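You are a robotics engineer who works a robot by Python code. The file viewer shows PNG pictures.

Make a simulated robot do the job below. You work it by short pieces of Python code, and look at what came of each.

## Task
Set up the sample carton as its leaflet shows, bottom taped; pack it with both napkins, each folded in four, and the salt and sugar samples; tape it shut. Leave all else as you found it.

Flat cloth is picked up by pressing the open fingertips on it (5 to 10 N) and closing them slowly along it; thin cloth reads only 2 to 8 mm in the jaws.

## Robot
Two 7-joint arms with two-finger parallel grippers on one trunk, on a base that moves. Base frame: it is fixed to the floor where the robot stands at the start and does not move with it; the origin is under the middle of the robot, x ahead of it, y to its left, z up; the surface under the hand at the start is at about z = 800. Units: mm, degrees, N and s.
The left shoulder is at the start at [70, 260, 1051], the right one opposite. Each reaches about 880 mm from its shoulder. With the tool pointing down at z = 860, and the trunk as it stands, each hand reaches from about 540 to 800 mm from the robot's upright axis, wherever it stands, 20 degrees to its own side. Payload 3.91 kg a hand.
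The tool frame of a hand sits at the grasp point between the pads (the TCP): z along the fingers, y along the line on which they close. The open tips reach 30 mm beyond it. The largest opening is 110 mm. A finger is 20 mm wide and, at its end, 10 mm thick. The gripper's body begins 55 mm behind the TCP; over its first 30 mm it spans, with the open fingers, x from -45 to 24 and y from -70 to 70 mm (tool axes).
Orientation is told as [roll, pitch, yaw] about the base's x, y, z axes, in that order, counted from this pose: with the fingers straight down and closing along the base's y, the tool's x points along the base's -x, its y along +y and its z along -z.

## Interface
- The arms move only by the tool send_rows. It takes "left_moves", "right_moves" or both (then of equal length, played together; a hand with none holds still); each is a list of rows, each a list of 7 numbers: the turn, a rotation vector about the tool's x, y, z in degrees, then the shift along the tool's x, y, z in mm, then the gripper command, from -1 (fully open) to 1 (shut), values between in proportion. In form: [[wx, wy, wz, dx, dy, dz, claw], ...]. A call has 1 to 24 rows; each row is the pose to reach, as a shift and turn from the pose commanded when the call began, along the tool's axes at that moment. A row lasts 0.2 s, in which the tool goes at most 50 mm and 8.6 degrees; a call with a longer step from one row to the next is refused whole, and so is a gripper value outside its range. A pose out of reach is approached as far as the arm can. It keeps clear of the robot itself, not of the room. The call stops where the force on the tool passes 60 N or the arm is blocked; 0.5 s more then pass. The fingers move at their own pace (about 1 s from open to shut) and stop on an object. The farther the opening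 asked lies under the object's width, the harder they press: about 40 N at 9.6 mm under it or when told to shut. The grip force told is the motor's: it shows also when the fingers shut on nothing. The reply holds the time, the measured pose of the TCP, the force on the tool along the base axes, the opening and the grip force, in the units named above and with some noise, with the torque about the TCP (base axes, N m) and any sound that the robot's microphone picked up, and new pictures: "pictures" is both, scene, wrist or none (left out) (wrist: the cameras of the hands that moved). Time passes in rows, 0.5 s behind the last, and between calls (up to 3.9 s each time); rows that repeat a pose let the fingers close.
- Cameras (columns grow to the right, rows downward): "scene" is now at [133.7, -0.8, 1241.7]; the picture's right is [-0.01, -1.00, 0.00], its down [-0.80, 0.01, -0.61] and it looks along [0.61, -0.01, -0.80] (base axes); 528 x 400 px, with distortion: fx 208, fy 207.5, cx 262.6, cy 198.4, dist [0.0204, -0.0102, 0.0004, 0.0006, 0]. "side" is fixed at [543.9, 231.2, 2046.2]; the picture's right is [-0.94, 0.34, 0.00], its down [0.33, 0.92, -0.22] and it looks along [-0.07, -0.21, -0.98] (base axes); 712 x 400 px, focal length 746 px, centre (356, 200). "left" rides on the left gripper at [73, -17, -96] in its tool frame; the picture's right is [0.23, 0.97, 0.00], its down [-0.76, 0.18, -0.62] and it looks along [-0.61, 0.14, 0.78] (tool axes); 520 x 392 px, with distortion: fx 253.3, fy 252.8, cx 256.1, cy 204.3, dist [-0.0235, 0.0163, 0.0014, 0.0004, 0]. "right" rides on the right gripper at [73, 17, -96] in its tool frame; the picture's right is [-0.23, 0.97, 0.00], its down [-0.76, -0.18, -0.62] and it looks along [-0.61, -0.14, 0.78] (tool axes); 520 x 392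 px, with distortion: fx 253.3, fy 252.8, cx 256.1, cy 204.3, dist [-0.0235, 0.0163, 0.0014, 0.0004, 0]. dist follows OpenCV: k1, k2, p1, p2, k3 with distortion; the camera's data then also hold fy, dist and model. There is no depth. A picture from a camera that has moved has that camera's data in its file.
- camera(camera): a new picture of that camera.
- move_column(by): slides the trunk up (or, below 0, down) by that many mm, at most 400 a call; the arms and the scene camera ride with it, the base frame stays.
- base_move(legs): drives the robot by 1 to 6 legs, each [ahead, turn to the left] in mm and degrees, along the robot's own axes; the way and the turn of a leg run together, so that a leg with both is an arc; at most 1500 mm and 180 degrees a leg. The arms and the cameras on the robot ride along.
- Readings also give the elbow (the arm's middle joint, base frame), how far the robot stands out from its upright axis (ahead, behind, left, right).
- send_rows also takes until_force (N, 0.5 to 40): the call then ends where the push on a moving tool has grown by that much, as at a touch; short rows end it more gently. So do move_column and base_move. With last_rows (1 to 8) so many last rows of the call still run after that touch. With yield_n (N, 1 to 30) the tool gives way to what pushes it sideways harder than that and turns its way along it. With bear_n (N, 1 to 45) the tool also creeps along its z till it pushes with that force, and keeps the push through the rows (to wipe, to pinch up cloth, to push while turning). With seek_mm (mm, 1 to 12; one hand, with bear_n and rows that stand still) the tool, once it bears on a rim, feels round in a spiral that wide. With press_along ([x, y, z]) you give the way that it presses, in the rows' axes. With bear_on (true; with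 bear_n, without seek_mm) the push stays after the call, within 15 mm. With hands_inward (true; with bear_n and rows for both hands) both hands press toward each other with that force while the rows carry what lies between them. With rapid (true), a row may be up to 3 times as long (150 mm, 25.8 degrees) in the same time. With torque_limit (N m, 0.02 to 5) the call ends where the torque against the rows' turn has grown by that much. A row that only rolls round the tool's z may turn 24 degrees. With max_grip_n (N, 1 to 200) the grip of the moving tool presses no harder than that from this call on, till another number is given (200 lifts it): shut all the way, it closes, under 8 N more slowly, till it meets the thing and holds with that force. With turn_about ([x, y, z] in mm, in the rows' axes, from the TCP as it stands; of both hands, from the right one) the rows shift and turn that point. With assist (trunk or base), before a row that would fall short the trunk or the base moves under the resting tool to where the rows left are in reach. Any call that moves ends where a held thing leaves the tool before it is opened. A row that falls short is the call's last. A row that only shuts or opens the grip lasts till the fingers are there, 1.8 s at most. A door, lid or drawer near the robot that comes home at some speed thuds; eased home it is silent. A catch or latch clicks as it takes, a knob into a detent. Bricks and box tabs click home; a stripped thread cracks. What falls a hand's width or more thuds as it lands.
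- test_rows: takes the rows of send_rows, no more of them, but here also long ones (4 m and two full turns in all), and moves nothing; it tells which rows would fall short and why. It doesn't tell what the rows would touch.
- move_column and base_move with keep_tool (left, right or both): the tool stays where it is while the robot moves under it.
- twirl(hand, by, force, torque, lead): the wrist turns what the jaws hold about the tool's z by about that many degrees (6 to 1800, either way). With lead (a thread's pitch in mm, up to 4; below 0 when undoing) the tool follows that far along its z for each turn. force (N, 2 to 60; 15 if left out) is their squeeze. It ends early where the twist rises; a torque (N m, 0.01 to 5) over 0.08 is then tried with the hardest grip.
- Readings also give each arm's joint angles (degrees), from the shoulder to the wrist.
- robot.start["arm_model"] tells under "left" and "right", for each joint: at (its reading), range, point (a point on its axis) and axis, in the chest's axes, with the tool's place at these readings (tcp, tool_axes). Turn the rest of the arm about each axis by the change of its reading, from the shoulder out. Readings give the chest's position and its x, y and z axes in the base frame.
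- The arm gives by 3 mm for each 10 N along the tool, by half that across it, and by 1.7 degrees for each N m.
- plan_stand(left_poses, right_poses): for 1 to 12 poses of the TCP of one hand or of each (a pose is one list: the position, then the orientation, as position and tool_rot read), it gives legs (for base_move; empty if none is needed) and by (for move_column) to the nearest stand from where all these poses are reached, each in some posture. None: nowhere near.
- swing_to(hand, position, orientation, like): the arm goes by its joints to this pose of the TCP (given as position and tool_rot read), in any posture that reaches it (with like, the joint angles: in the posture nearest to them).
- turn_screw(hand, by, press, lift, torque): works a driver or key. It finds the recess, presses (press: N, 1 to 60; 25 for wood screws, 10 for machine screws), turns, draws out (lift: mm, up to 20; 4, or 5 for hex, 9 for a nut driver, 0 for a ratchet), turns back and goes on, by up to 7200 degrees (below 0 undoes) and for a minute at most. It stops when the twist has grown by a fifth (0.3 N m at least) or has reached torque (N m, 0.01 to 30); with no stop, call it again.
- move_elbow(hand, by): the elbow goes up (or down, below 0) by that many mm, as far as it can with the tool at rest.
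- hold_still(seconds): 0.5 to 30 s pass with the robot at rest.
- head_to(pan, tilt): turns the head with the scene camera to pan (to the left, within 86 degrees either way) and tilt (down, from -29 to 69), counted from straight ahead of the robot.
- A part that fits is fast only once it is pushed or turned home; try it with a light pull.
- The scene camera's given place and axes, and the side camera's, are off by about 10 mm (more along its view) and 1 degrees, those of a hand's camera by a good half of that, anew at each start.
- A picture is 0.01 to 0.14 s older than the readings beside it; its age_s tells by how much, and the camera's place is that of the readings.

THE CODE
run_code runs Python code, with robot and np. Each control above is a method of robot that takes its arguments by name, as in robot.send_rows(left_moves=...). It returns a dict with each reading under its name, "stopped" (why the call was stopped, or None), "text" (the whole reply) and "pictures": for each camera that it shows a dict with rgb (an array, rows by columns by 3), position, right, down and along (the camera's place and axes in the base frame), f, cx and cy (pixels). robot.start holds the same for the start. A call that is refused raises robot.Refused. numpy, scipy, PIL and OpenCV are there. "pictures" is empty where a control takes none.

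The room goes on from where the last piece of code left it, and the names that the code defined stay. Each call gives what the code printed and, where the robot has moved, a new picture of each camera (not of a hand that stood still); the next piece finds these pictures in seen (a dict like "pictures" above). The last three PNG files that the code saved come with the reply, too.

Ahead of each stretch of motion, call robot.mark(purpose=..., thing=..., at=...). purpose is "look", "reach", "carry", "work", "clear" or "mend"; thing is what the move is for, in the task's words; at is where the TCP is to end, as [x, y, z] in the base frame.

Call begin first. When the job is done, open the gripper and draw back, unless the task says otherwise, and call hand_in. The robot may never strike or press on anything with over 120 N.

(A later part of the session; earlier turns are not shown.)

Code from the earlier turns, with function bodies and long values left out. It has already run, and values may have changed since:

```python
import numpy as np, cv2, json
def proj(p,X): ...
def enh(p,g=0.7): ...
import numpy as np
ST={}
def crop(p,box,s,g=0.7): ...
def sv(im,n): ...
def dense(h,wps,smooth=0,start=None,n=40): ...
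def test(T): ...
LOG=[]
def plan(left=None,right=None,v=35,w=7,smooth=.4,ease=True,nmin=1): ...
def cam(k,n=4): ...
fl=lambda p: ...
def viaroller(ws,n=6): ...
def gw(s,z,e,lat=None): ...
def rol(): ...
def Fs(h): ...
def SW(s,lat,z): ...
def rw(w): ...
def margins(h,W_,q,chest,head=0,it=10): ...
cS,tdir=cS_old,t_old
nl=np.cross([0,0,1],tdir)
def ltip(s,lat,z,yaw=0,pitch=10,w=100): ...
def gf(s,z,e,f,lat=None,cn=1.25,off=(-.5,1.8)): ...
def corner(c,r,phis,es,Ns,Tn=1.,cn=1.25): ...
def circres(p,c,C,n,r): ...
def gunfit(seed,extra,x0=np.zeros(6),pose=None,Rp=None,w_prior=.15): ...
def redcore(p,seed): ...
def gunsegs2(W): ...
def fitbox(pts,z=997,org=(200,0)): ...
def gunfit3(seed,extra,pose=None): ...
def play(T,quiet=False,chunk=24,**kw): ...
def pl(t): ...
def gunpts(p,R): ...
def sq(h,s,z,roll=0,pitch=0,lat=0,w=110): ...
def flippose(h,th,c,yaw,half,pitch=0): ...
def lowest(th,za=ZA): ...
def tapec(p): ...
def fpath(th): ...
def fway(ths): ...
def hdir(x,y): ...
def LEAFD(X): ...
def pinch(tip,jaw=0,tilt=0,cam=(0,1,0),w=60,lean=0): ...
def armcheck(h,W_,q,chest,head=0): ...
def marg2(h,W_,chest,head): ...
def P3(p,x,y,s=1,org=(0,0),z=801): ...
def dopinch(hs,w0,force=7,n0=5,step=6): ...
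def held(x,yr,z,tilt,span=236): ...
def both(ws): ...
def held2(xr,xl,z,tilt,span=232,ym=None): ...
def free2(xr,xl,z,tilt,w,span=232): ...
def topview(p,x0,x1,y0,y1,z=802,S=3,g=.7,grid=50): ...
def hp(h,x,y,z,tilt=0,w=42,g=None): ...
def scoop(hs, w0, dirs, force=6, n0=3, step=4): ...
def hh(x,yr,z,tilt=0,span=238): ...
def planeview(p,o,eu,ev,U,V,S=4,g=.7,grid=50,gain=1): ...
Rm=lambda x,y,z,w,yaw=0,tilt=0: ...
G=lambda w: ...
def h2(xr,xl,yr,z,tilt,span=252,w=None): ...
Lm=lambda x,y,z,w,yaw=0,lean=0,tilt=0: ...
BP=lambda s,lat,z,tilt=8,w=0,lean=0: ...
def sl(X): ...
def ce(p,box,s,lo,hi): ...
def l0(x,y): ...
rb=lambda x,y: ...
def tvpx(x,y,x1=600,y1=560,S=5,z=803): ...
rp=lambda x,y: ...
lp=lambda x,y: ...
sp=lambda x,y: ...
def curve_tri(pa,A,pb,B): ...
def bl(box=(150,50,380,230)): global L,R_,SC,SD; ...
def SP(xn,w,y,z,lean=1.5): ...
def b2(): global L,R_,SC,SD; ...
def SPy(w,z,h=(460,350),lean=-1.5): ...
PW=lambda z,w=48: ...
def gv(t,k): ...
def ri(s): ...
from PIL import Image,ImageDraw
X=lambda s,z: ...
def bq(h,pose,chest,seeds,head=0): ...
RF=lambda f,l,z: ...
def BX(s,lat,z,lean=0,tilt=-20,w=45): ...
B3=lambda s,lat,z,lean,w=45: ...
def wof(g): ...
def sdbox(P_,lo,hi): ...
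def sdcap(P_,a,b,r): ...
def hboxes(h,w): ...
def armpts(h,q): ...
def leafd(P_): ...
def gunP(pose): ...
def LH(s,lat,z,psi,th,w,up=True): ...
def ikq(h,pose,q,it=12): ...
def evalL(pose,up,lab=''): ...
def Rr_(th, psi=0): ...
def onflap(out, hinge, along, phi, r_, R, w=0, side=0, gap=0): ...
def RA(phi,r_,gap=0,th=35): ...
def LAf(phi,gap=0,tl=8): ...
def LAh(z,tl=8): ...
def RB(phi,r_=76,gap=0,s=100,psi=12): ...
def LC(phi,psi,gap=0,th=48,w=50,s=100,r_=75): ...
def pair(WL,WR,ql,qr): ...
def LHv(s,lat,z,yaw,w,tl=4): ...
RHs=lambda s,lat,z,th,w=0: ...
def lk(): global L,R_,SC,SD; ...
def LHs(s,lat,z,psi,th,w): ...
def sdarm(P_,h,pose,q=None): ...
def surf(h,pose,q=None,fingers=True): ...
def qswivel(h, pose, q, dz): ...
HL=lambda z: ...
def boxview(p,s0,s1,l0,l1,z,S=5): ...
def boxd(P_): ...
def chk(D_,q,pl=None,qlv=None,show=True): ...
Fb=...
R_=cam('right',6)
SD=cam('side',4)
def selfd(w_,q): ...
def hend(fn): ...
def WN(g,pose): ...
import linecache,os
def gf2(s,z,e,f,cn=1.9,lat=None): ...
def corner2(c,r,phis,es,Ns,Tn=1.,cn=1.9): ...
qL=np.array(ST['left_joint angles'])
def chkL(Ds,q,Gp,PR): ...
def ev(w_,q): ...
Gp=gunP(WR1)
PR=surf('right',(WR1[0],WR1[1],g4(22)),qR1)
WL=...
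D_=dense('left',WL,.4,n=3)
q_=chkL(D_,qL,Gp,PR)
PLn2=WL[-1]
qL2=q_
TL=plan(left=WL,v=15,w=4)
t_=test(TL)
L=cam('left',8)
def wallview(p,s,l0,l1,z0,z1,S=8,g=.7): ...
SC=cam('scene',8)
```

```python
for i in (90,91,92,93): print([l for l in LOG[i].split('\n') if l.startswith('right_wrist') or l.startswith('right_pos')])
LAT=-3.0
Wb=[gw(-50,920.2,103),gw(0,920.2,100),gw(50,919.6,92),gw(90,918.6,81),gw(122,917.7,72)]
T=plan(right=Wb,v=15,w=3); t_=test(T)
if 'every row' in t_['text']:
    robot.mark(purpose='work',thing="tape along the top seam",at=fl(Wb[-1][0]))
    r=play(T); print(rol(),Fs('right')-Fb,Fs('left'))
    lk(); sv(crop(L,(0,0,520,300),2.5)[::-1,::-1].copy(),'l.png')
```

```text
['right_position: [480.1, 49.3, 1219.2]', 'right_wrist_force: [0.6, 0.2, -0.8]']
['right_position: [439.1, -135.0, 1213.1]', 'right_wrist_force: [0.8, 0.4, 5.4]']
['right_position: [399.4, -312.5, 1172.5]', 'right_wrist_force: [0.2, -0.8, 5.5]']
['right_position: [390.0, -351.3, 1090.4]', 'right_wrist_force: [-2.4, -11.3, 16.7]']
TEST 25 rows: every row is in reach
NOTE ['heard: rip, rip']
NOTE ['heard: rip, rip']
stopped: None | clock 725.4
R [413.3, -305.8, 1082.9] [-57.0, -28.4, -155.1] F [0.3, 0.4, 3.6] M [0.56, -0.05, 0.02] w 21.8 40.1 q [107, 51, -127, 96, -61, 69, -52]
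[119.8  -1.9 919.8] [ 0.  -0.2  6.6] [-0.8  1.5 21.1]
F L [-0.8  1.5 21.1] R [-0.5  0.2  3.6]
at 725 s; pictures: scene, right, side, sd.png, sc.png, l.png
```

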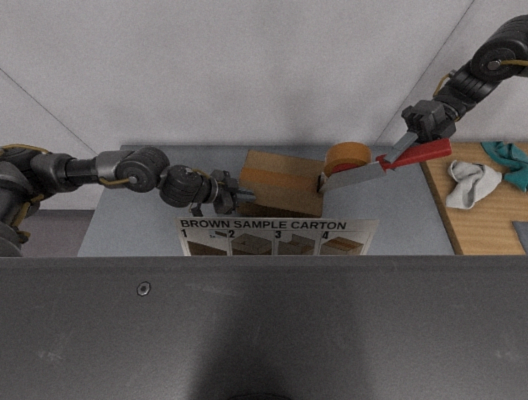

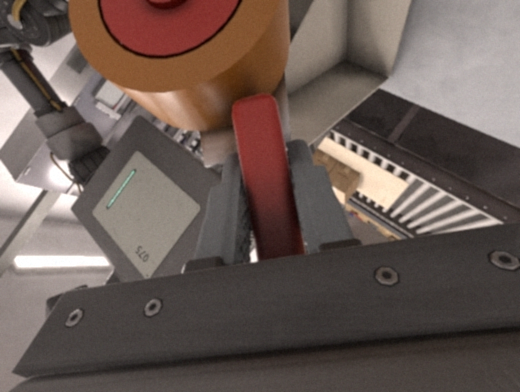

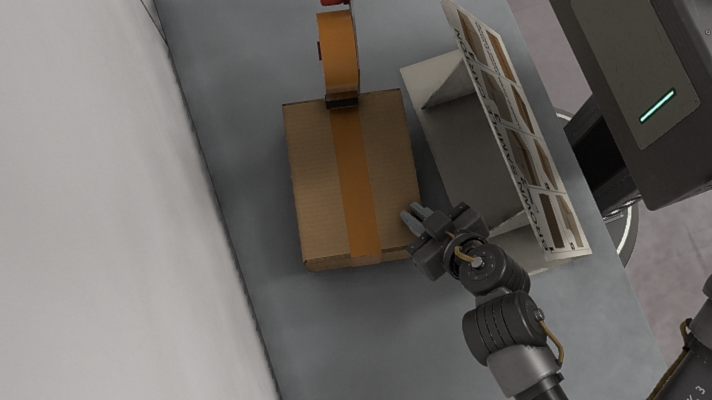

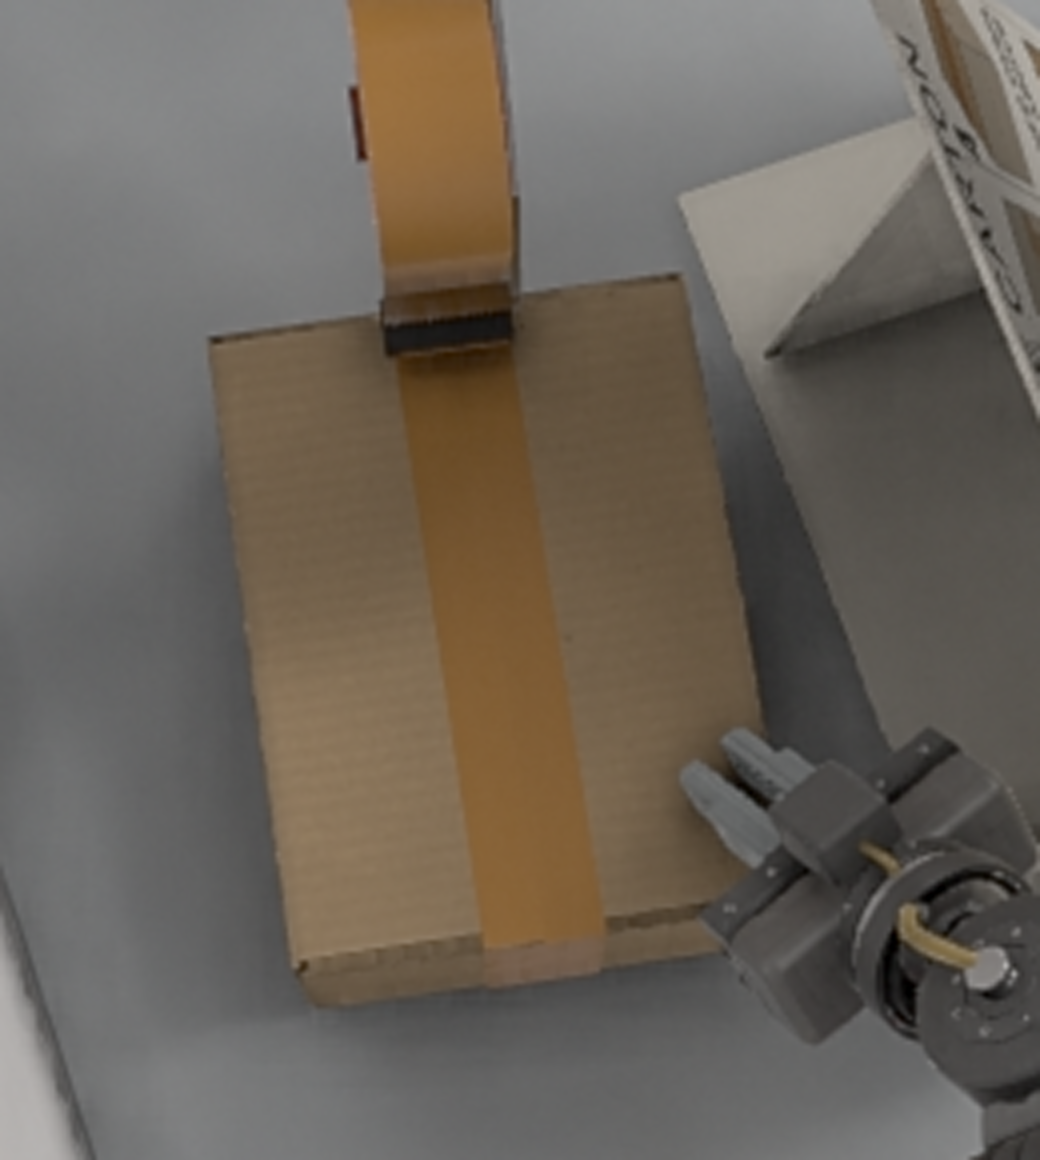

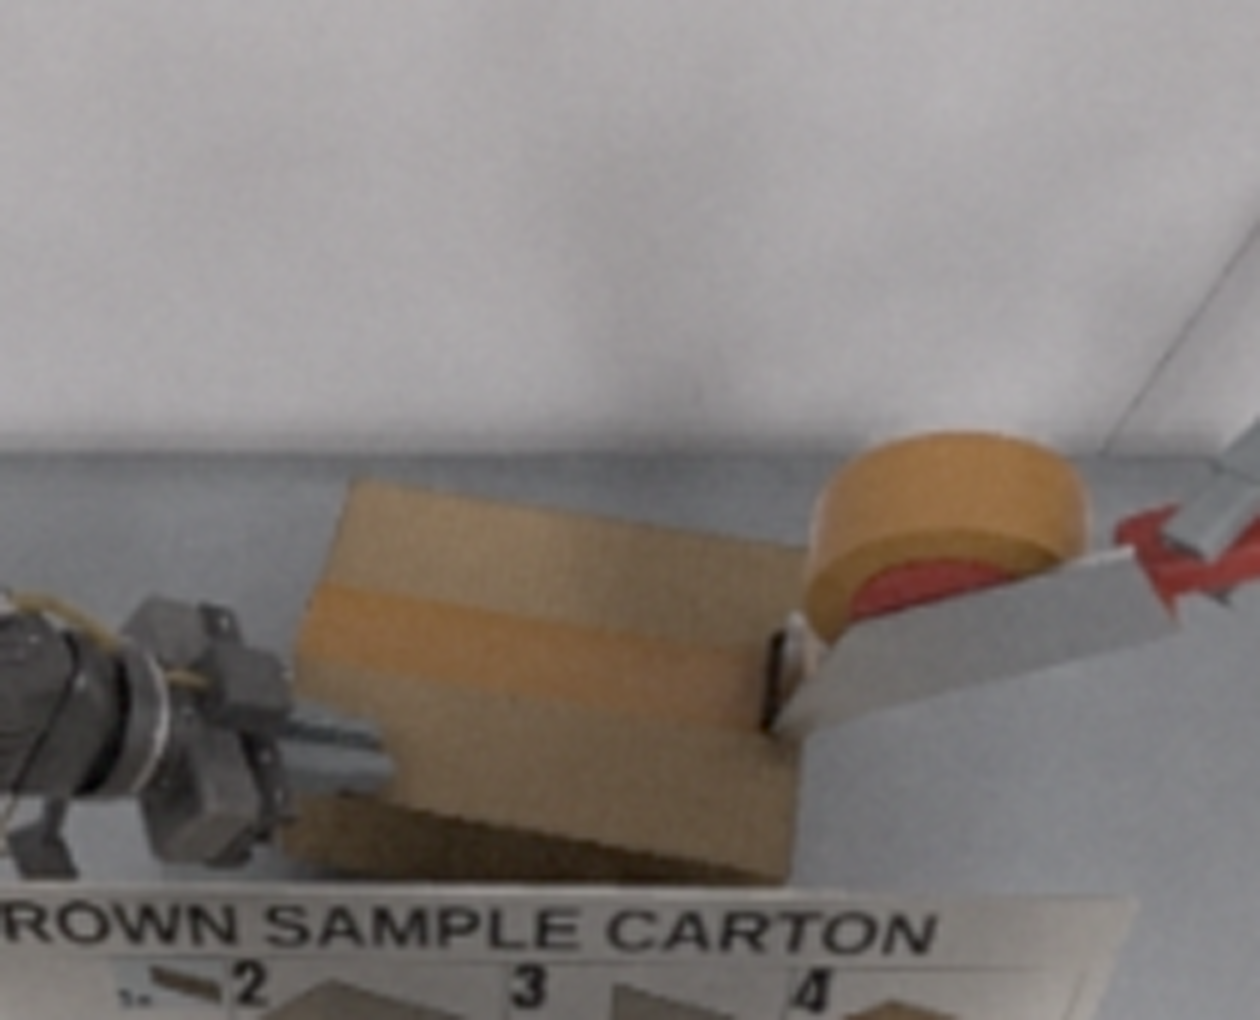

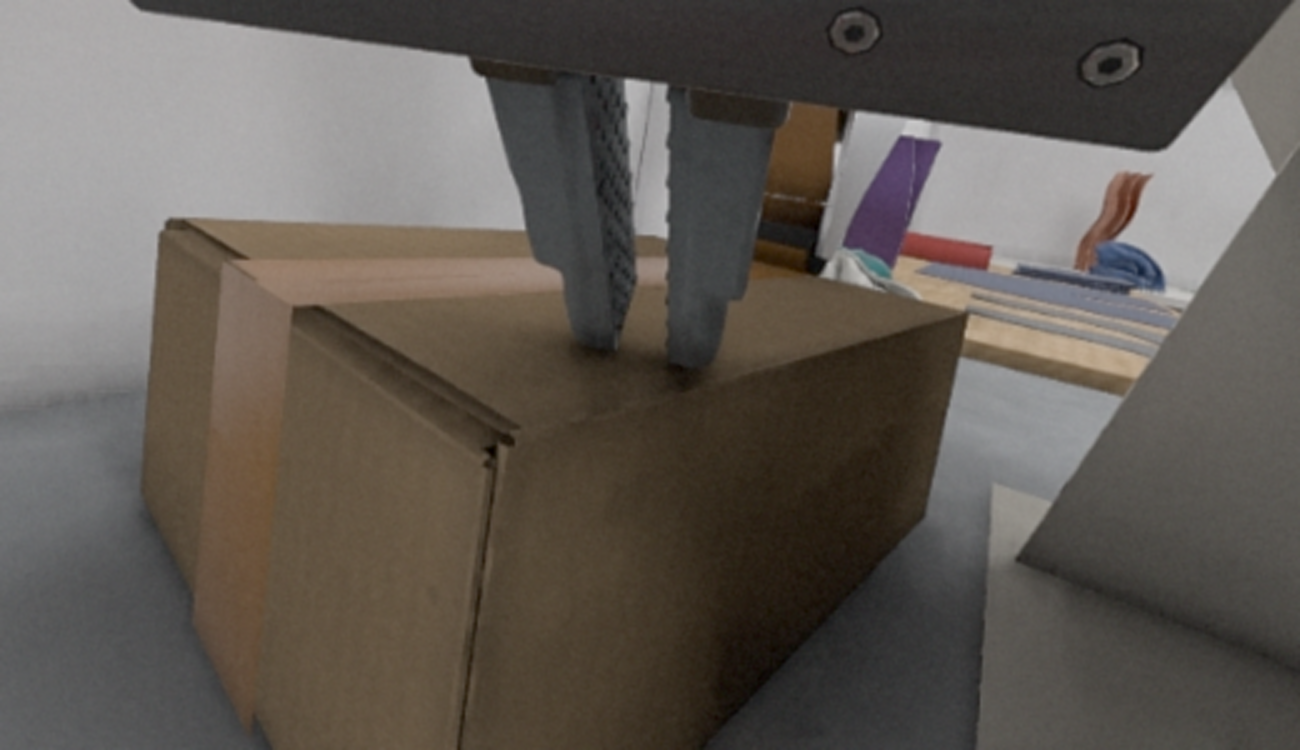

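```python
Wd=[gw(129,917.5,70.5),gw(140,919.5,68.5),gw(148,914,67),gw(151,903,66),gw(149.5,886,66)]
qR=np.array(ST['right_joint angles']); qq=chk(Wd+[gw(142,880,66),gw(142,850,68),gw(143,850,87),gw(170,855,88)],qR,PLn2,qL2)
T=plan(right=Wd,v=7,w=2,smooth=.3); t_=test(T)
if 'every row' in t_['text']:
    robot.mark(purpose='work',thing="tape round the carton's right edge",at=fl(Wd[-1][0]))
    r=play(T); print(rol(),Fs('right')-Fb,Fs('left'))
    lk(); sv(crop(SD,(290,40,410,130),9),'sd.png'); sv(crop(SC,(290,120,450,230),8),'sc.png')
```

```text
[129.  -3. 918.] m 18 [106, 52, -125, 95, -66, 69, -56] gun-L 188 R-L 343 box 0 low 904 xmax 578 leaf 117
[140.  -3. 920.] m 17 [107, 53, -129, 94, -67, 71, -62] gun-L 198 R-L 357 box 5 low 906 xmax 574 leaf 118
[148.  -3. 914.] m 16 [106, 53, -131, 92, -68, 73, -68] gun-L 206 R-L 363 box 7 low 901 xmax 573 leaf 117
[151.  -3. 903.] m 15 [104, 52, -132, 90, -68, 73, -71] gun-L 209 R-L 363 box 8 low 890 xmax 574 leaf 117
[150.  -3. 886.] m 16 [101, 52, -131, 88, -67, 72, -71] gun-L 209 R-L 355 box 6 low 873 xmax 576 leaf 118
[142.  -3. 880.] m 18 [99, 52, -129, 89, -66, 71, -70] gun-L 202 R-L 347 box -1 low 867 xmax 576 leaf 120
[142.  -3. 850.] m 19 [96, 51, -127, 87, -65, 68, -68] gun-L 204 R-L 334 box -2 low 837 xmax 579 leaf 127
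[143.  -3. 850.] m 19 [102, 45, -123, 97, -65, 59, -40] gun-L 171 R-L 293 box 0 low 837 xmax 590 leaf 124
[170.  -3. 855.] m 17 [105, 46, -127, 96, -67, 60, -44] gun-L 195 R-L 316 box 26 low 842 xmax 586 leaf 120
TEST 13 rows: every row is in reach
stopped: None | clock 728.9
R [405.1, -348.7, 1036.2] [-61.1, -25.5, -153.0] F [0.8, 0.3, -3.6] M [-0.46, 0.07, 0.08] w 21.8 39.9 q [101, 52, -131, 88, -67, 72, -71]
[150.7  -1.9 884.4] [ 0.1  0.3 -0.6] [-0.8  1.4 21. ]
F L [-0.8  1.4 21. ] R [-0.4  0.7 -3.6]
at 729 s; pictures: scene, right, side, sd.png, sc.png
```

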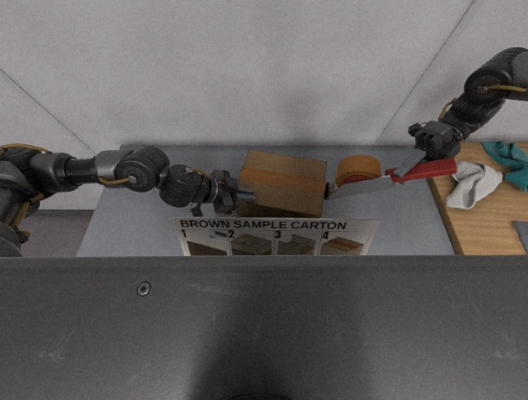

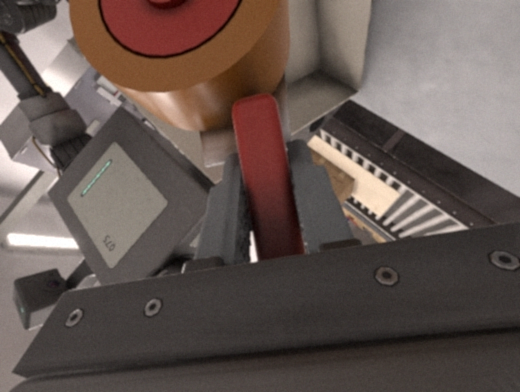

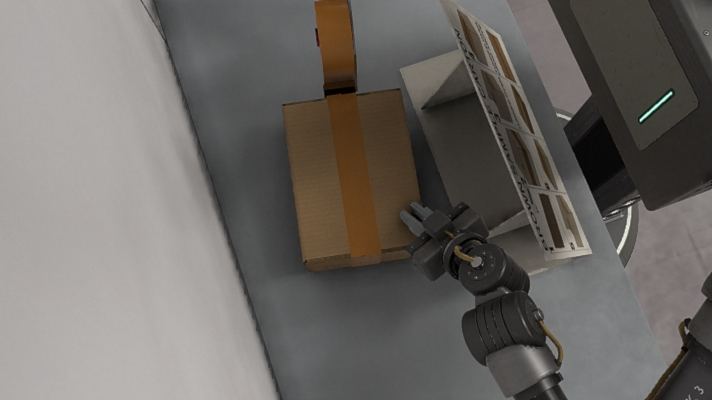

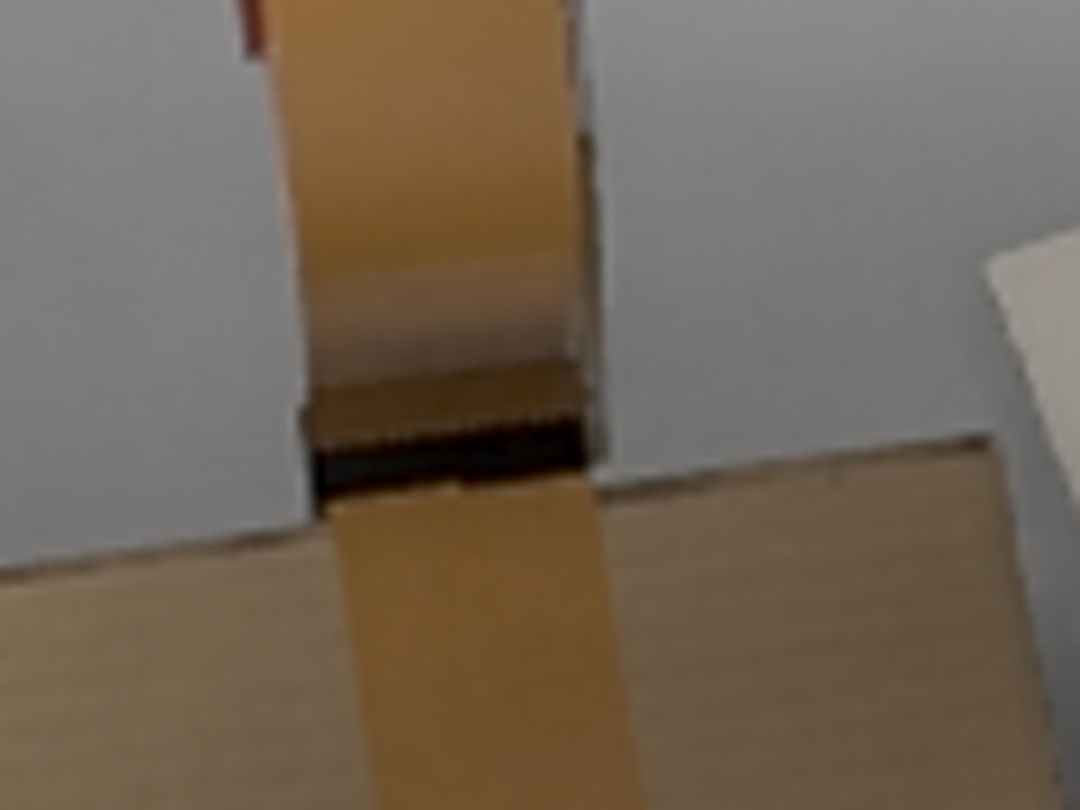

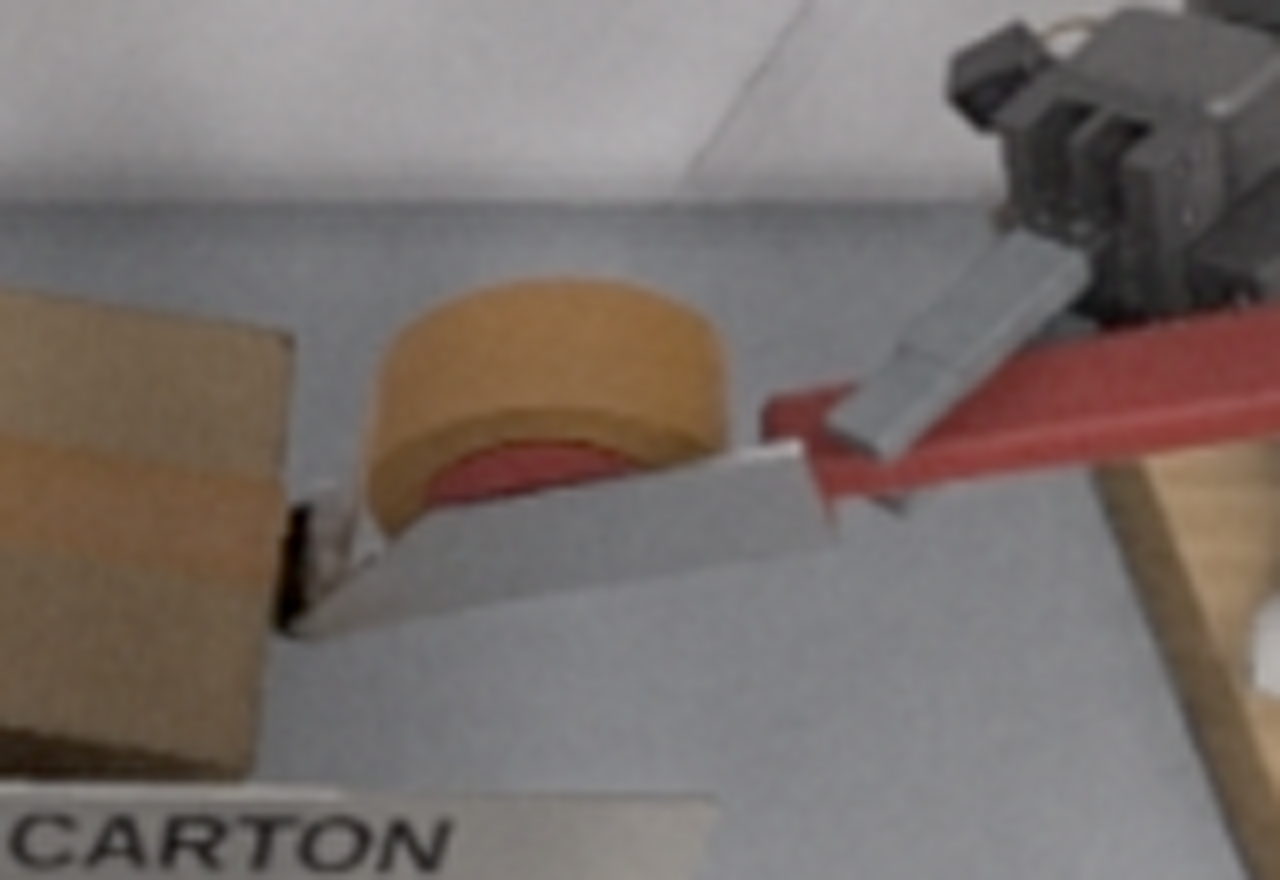

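```python
robot.mark(purpose='work',thing="tape down the carton's right wall",at=fl(gw(142,850,67)[0]))
T=plan(right=[gw(142.5,883,66)],v=4,w=2,ease=False)
r=play(T); f=Fs('right')-Fb; print(rol(),f,Fs('left'))
s_=142.5-float(np.clip((3.8-f[0])*1.0,-2,3)); print('s_',s_)
if f[0]<7:
    T=plan(right=[gw(s_,877,66),gw(s_,851,67)],v=6,w=2,ease=False); t_=test(T)
    if 'every row' in t_['text']:
        r=play(T); print(rol(),Fs('right')-Fb,Fs('left'))
lk(); sv(crop(SD,(290,40,410,130),9),'sd.png'); sv(crop(SC,(290,120,450,230),8),'sc.png')
```

```text
NOTE ['heard: rip']
stopped: None | clock 729.6
R [405.9, -343.4, 1033.2] [-60.6, -26.1, -153.1] F [0.0, -3.1, -2.4] M [-0.82, 0.11, 0.11] w 21.8 40.5 q [100, 51, -130, 89, -67, 71, -70]
[147.3  -3.  879.6] [3.5 0.2 0.6] [-0.9  1.5 21.1]
s_ 142.2
TEST 5 rows: every row is in reach
NOTE ['heard: snap, rip']
stopped: None | clock 731.0
R [406.7, -340.8, 1003.2] [-59.9, -26.7, -153.5] F [-0.3, -3.8, -1.8] M [-0.84, 0.18, 0.19] w 21.8 40.1 q [96, 50, -130, 86, -64, 69, -70]
[146.9  -2.7 847.5] [4.3 0.  1.2] [-0.9  1.4 20.9]
F L [-0.9  1.4 20.9] R [ 3.8  0.4 -1.8]
at 731 s; pictures: scene, right, side, sd.png, sc.png
```

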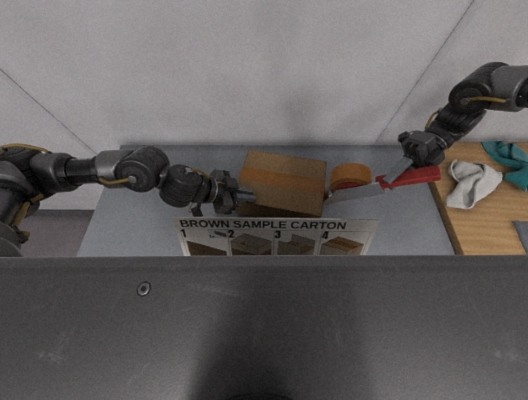

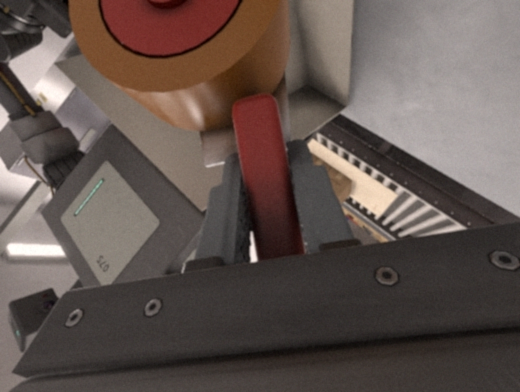

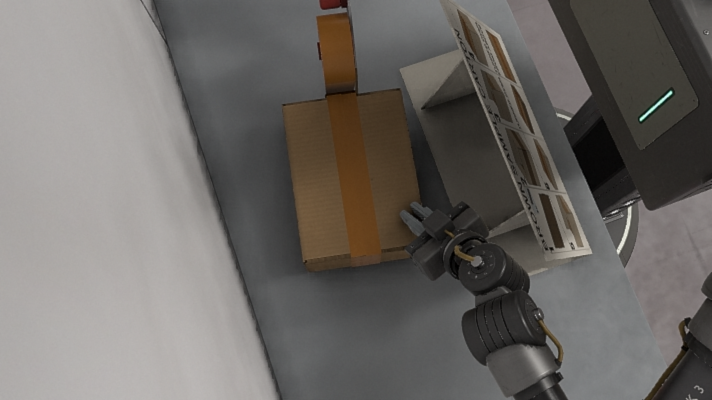

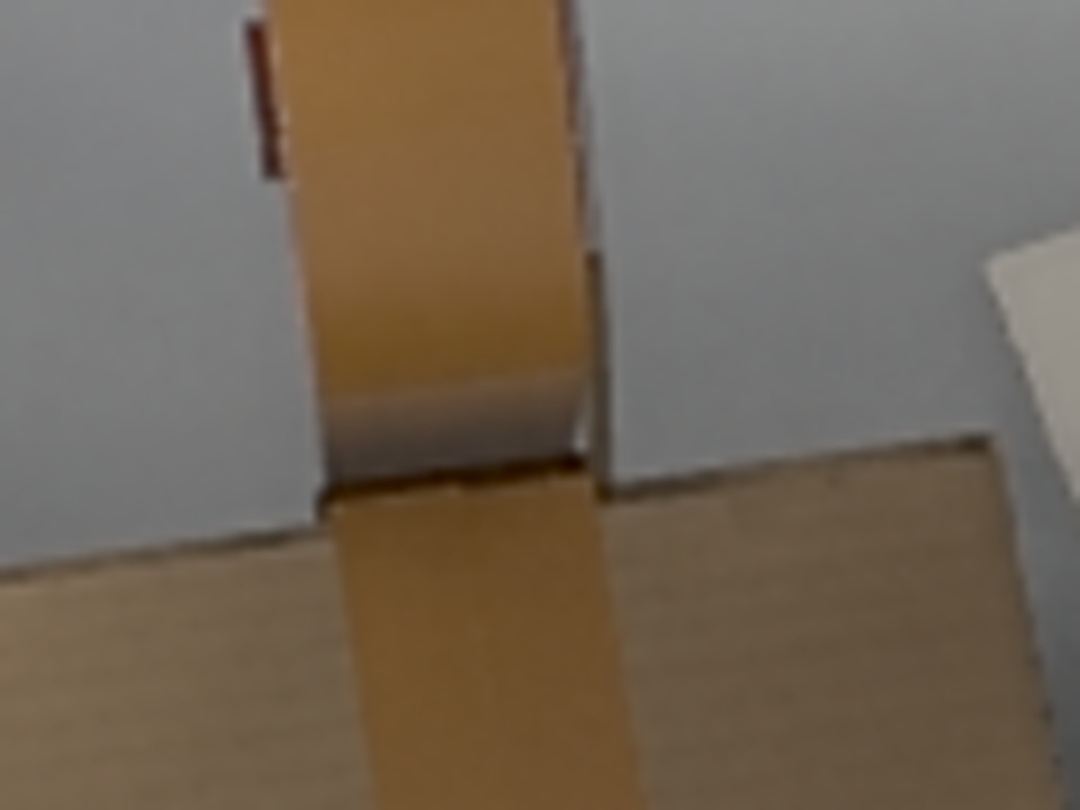

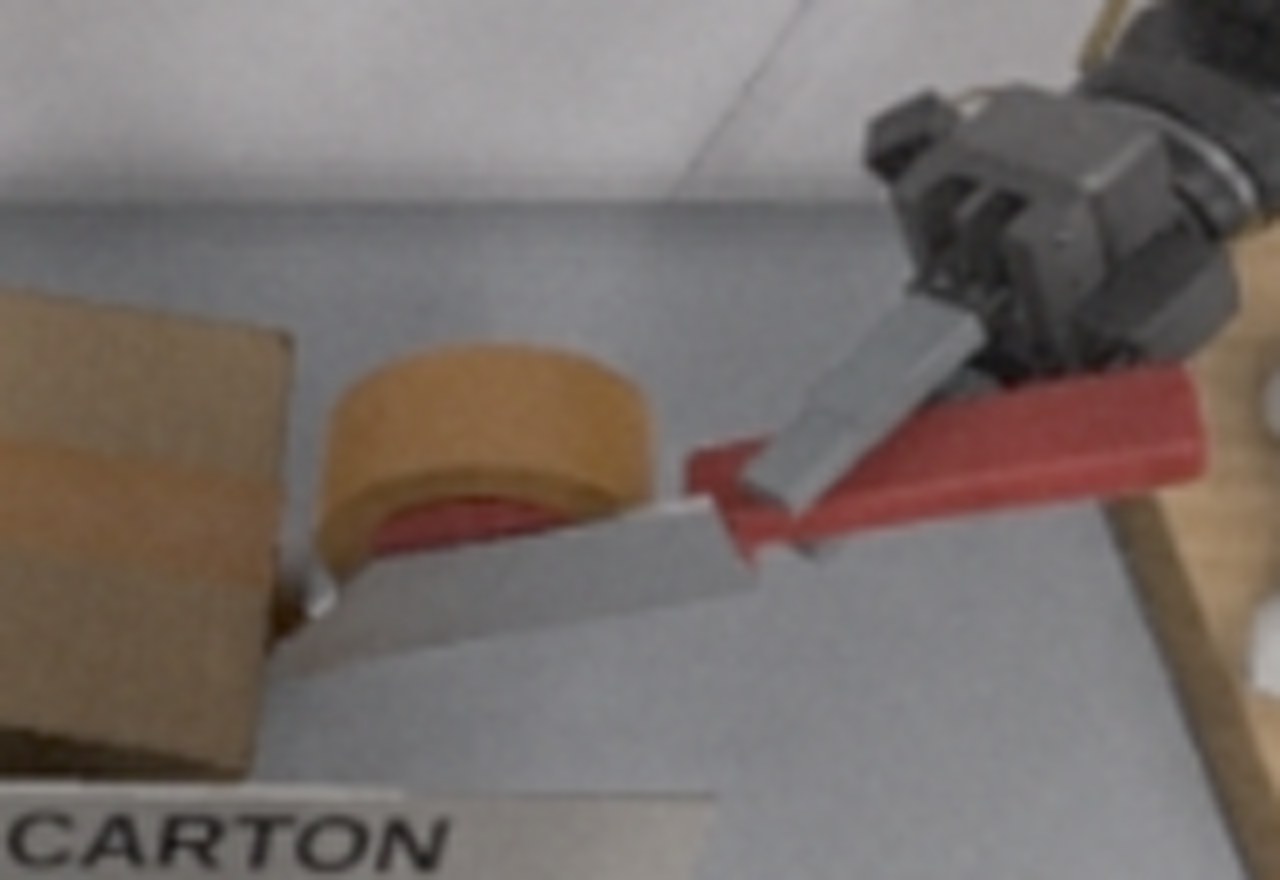

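```python
Wc_=viaroller([rw(gw(s_+1.0,851,87))])
robot.mark(purpose='work',thing="cut the tape with the gun's blade",at=fl(Wc_[-1][0]))
T=plan(right=Wc_,v=15,w=4); t_=test(T)
if 'every row' in t_['text']:
    r=play(T); print(rol(),Fs('right')-Fb,Fs('left'))
lk(); sv(crop(SD,(290,40,410,130),9),'sd.png'); sv(crop(R_,(0,0,520,392),2),'r.png')
```

```text
TEST 7 rows: every row is in reach
NOTE ['heard: snap']
stopped: None | clock 732.9
R [418.1, -283.7, 1045.2] [-38.8, -37.6, -164.8] F [-0.3, -10.3, 3.2] M [-1.23, 0.13, 0.17] w 21.8 39.8 q [101, 45, -119, 95, -71, 58, -42]
[153.4  -1.7 849.2] [10.7  1.3  6.2] [-0.7  1.2 20.9]
F L [-0.7  1.2 20.9] R [10.2  1.7  3.2]
at 733 s; pictures: scene, right, side, sc.png, sd.png, r.png
```

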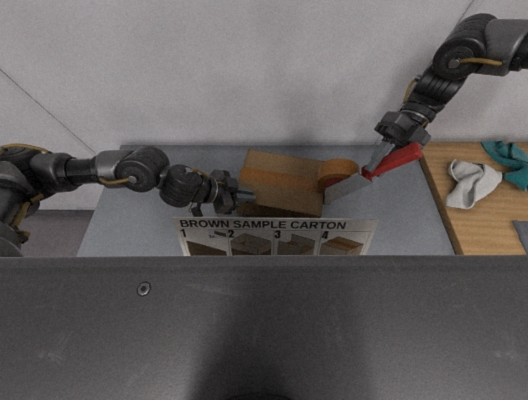

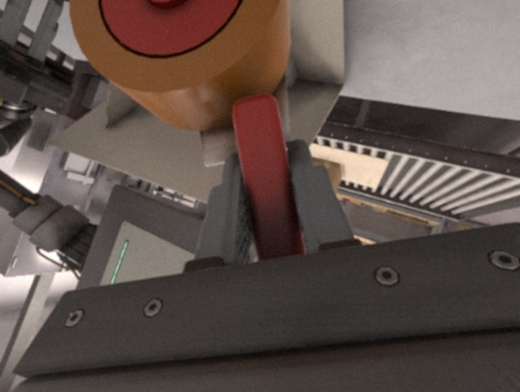

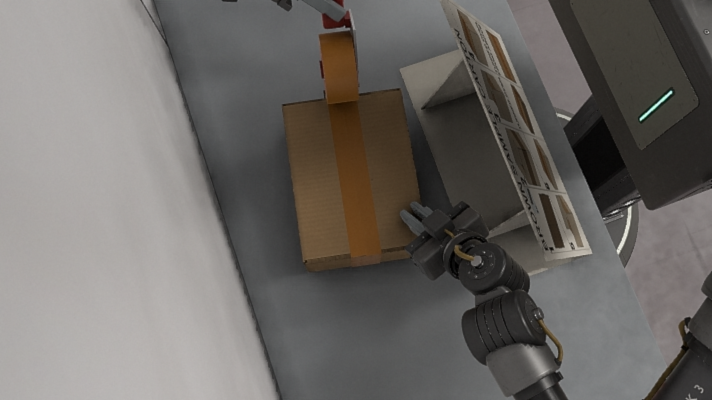

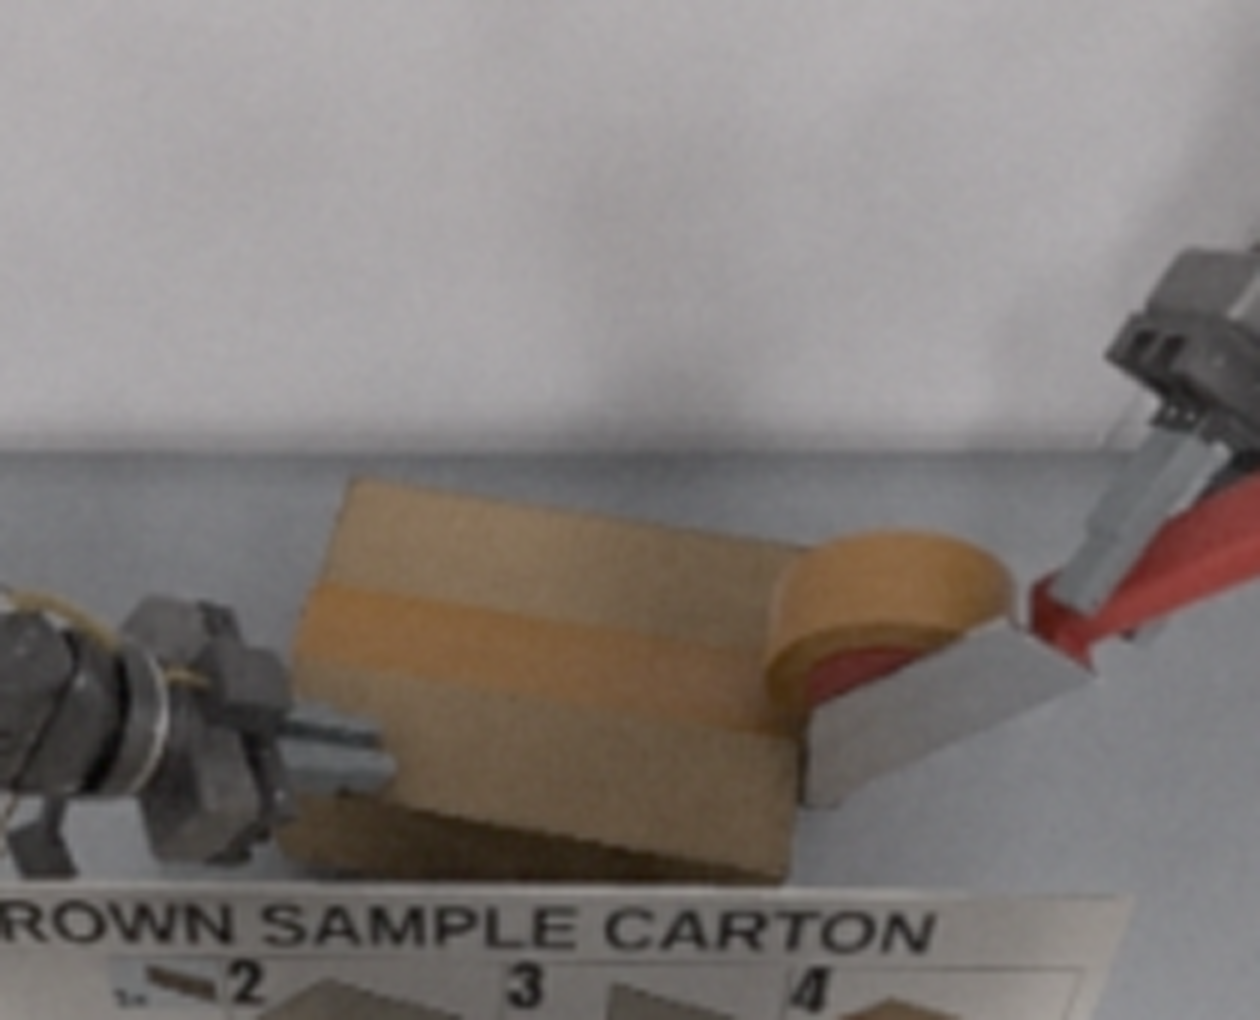

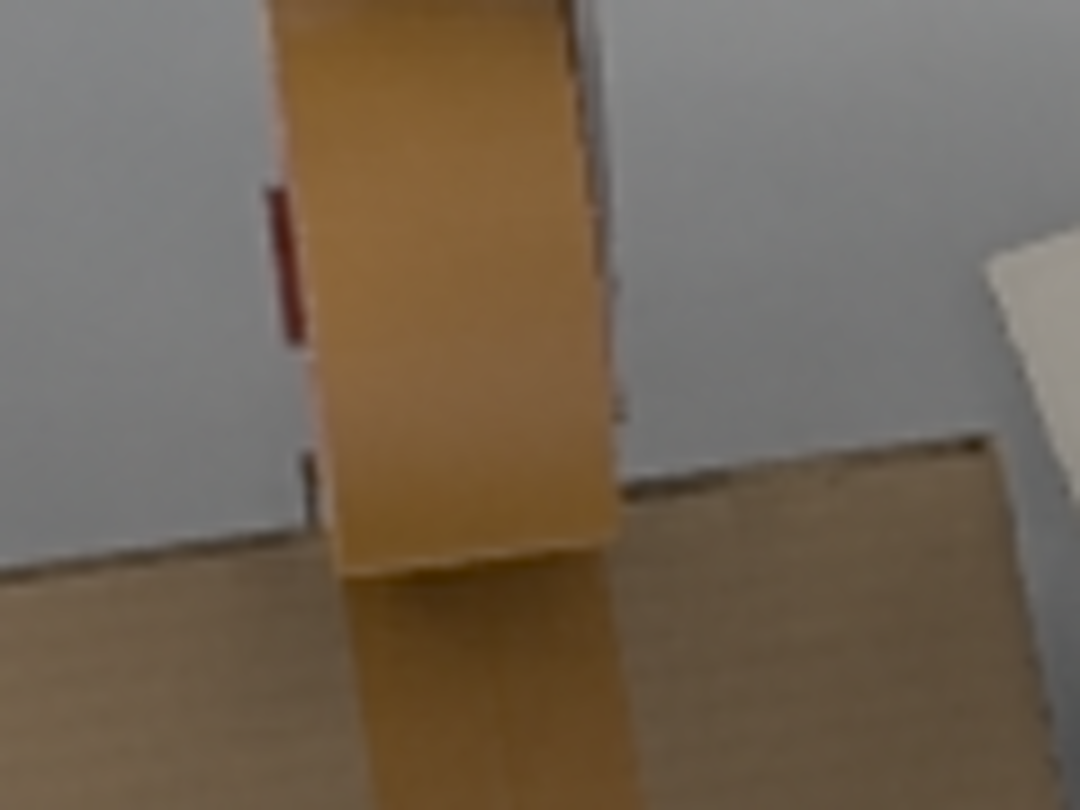

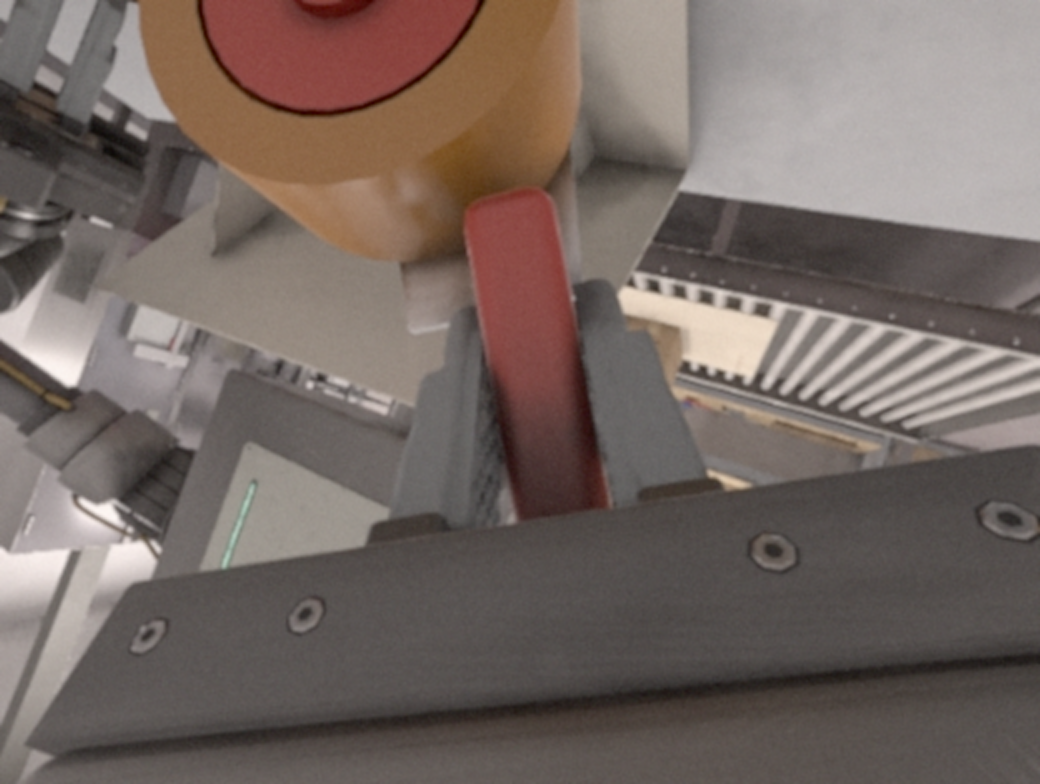

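```python
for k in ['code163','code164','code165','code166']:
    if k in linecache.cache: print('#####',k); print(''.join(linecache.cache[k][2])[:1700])
ks=[k for k in linecache.cache if str(k).startswith('code')]; ks.sort(key=lambda k:int(k[4:]))
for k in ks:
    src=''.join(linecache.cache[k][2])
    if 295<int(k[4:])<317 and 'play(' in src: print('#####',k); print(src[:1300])
```

```text
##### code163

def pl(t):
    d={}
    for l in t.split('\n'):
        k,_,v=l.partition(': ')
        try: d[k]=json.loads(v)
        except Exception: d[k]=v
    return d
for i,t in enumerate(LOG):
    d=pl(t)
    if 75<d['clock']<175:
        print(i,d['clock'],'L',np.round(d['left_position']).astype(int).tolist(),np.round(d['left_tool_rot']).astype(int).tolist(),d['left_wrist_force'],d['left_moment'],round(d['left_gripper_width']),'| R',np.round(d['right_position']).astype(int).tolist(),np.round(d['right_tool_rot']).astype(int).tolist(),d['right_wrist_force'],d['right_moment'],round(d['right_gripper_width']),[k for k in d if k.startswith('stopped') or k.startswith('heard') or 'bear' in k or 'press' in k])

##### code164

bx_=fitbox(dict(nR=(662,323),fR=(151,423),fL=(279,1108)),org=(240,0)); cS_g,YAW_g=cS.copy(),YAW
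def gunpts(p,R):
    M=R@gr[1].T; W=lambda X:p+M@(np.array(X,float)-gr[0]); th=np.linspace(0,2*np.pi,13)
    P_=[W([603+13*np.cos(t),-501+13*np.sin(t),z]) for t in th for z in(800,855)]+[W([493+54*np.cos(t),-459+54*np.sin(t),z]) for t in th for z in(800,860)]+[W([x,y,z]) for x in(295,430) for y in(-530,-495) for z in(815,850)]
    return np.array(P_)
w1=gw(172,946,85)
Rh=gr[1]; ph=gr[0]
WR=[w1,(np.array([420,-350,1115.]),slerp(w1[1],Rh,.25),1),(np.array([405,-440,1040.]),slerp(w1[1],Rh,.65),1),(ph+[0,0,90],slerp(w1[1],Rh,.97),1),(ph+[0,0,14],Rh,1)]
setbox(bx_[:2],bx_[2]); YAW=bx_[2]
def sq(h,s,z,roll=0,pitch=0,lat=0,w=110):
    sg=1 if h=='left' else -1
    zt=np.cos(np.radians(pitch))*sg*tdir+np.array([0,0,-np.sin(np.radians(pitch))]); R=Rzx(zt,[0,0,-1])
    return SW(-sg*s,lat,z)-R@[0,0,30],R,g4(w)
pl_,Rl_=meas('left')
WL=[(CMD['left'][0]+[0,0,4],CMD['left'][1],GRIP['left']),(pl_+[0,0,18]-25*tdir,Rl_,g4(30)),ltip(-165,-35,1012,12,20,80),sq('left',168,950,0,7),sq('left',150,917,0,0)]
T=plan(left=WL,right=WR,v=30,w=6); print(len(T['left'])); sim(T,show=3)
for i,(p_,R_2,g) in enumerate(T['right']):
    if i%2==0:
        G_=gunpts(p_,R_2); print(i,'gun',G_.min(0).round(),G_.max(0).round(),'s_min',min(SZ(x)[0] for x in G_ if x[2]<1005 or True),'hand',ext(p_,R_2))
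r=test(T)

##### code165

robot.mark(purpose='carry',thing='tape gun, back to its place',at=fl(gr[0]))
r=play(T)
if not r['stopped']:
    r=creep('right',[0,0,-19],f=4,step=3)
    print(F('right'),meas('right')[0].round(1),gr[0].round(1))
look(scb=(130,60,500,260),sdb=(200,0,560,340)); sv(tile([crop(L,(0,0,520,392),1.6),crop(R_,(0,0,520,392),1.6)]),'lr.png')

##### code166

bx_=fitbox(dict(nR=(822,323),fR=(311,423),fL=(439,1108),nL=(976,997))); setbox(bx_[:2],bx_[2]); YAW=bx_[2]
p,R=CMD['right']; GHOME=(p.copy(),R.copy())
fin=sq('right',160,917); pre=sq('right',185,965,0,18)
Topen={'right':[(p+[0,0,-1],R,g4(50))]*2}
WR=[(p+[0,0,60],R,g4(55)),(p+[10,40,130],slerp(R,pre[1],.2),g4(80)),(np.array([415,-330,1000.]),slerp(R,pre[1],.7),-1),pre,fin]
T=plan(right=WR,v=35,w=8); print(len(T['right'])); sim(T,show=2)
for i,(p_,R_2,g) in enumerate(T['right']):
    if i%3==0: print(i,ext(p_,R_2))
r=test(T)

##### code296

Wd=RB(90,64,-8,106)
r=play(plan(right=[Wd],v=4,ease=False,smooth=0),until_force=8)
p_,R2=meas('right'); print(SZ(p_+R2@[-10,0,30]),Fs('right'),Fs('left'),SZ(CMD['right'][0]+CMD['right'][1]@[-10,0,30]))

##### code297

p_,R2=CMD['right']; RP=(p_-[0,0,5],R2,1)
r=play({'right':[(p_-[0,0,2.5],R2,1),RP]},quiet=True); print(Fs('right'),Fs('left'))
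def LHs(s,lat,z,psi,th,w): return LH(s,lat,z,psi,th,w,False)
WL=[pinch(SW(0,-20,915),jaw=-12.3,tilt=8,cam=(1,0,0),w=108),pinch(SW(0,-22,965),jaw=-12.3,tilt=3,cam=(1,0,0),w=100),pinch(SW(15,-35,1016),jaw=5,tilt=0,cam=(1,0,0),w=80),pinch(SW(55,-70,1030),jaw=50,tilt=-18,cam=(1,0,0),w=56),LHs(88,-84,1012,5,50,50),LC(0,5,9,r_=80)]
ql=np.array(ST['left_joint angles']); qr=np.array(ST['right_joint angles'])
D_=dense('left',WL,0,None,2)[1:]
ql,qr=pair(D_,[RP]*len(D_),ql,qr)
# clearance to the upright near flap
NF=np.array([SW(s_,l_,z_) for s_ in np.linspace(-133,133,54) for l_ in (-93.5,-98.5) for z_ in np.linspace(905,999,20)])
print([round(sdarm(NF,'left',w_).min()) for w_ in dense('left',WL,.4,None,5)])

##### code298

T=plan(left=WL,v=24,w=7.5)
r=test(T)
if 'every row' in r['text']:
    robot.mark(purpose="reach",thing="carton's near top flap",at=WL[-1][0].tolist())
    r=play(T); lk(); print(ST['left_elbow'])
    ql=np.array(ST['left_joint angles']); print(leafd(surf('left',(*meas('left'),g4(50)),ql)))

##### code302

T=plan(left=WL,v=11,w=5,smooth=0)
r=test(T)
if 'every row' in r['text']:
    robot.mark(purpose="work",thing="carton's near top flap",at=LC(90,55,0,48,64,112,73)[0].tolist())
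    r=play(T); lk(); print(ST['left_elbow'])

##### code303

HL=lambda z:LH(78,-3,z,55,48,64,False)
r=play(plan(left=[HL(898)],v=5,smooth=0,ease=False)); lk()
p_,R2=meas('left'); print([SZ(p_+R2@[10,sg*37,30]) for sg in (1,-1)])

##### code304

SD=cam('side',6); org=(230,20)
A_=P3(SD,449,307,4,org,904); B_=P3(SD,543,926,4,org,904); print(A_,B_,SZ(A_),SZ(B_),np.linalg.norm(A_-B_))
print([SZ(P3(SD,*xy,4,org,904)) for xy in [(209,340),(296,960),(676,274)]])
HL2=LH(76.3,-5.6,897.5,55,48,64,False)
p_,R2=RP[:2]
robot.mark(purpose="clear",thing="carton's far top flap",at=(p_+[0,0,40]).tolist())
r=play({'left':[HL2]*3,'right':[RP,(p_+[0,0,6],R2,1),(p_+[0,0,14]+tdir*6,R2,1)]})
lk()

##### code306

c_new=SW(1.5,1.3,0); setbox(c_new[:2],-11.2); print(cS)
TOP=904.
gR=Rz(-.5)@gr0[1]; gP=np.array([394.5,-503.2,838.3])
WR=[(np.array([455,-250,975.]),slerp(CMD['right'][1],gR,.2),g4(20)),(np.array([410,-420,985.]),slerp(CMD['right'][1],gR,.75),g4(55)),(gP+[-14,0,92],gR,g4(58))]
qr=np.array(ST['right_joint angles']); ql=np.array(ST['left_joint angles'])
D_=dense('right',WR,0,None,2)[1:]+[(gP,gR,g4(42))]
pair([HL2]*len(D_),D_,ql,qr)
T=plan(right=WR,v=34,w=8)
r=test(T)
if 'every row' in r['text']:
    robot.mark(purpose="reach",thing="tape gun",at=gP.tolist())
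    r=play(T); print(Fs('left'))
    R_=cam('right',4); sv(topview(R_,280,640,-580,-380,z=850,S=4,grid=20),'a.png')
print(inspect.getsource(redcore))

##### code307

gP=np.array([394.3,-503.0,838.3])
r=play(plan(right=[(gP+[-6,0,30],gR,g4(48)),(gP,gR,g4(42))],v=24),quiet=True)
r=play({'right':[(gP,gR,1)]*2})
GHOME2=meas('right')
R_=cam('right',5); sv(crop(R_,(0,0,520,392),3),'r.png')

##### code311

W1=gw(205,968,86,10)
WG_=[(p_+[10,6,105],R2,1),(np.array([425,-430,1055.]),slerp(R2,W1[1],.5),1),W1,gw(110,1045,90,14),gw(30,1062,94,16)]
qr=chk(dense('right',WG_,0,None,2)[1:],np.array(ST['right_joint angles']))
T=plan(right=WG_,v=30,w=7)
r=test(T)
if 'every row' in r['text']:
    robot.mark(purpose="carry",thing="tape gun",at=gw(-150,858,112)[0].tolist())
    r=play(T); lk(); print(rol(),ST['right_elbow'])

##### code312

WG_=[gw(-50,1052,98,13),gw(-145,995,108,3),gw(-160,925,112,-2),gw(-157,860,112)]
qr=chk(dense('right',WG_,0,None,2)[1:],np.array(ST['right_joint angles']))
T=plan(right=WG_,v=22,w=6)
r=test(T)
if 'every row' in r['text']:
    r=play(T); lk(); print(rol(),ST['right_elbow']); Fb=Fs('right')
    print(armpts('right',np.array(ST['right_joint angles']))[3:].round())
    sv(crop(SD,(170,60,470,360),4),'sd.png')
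at 733 s; pictures: none, as the robot has not moved
```

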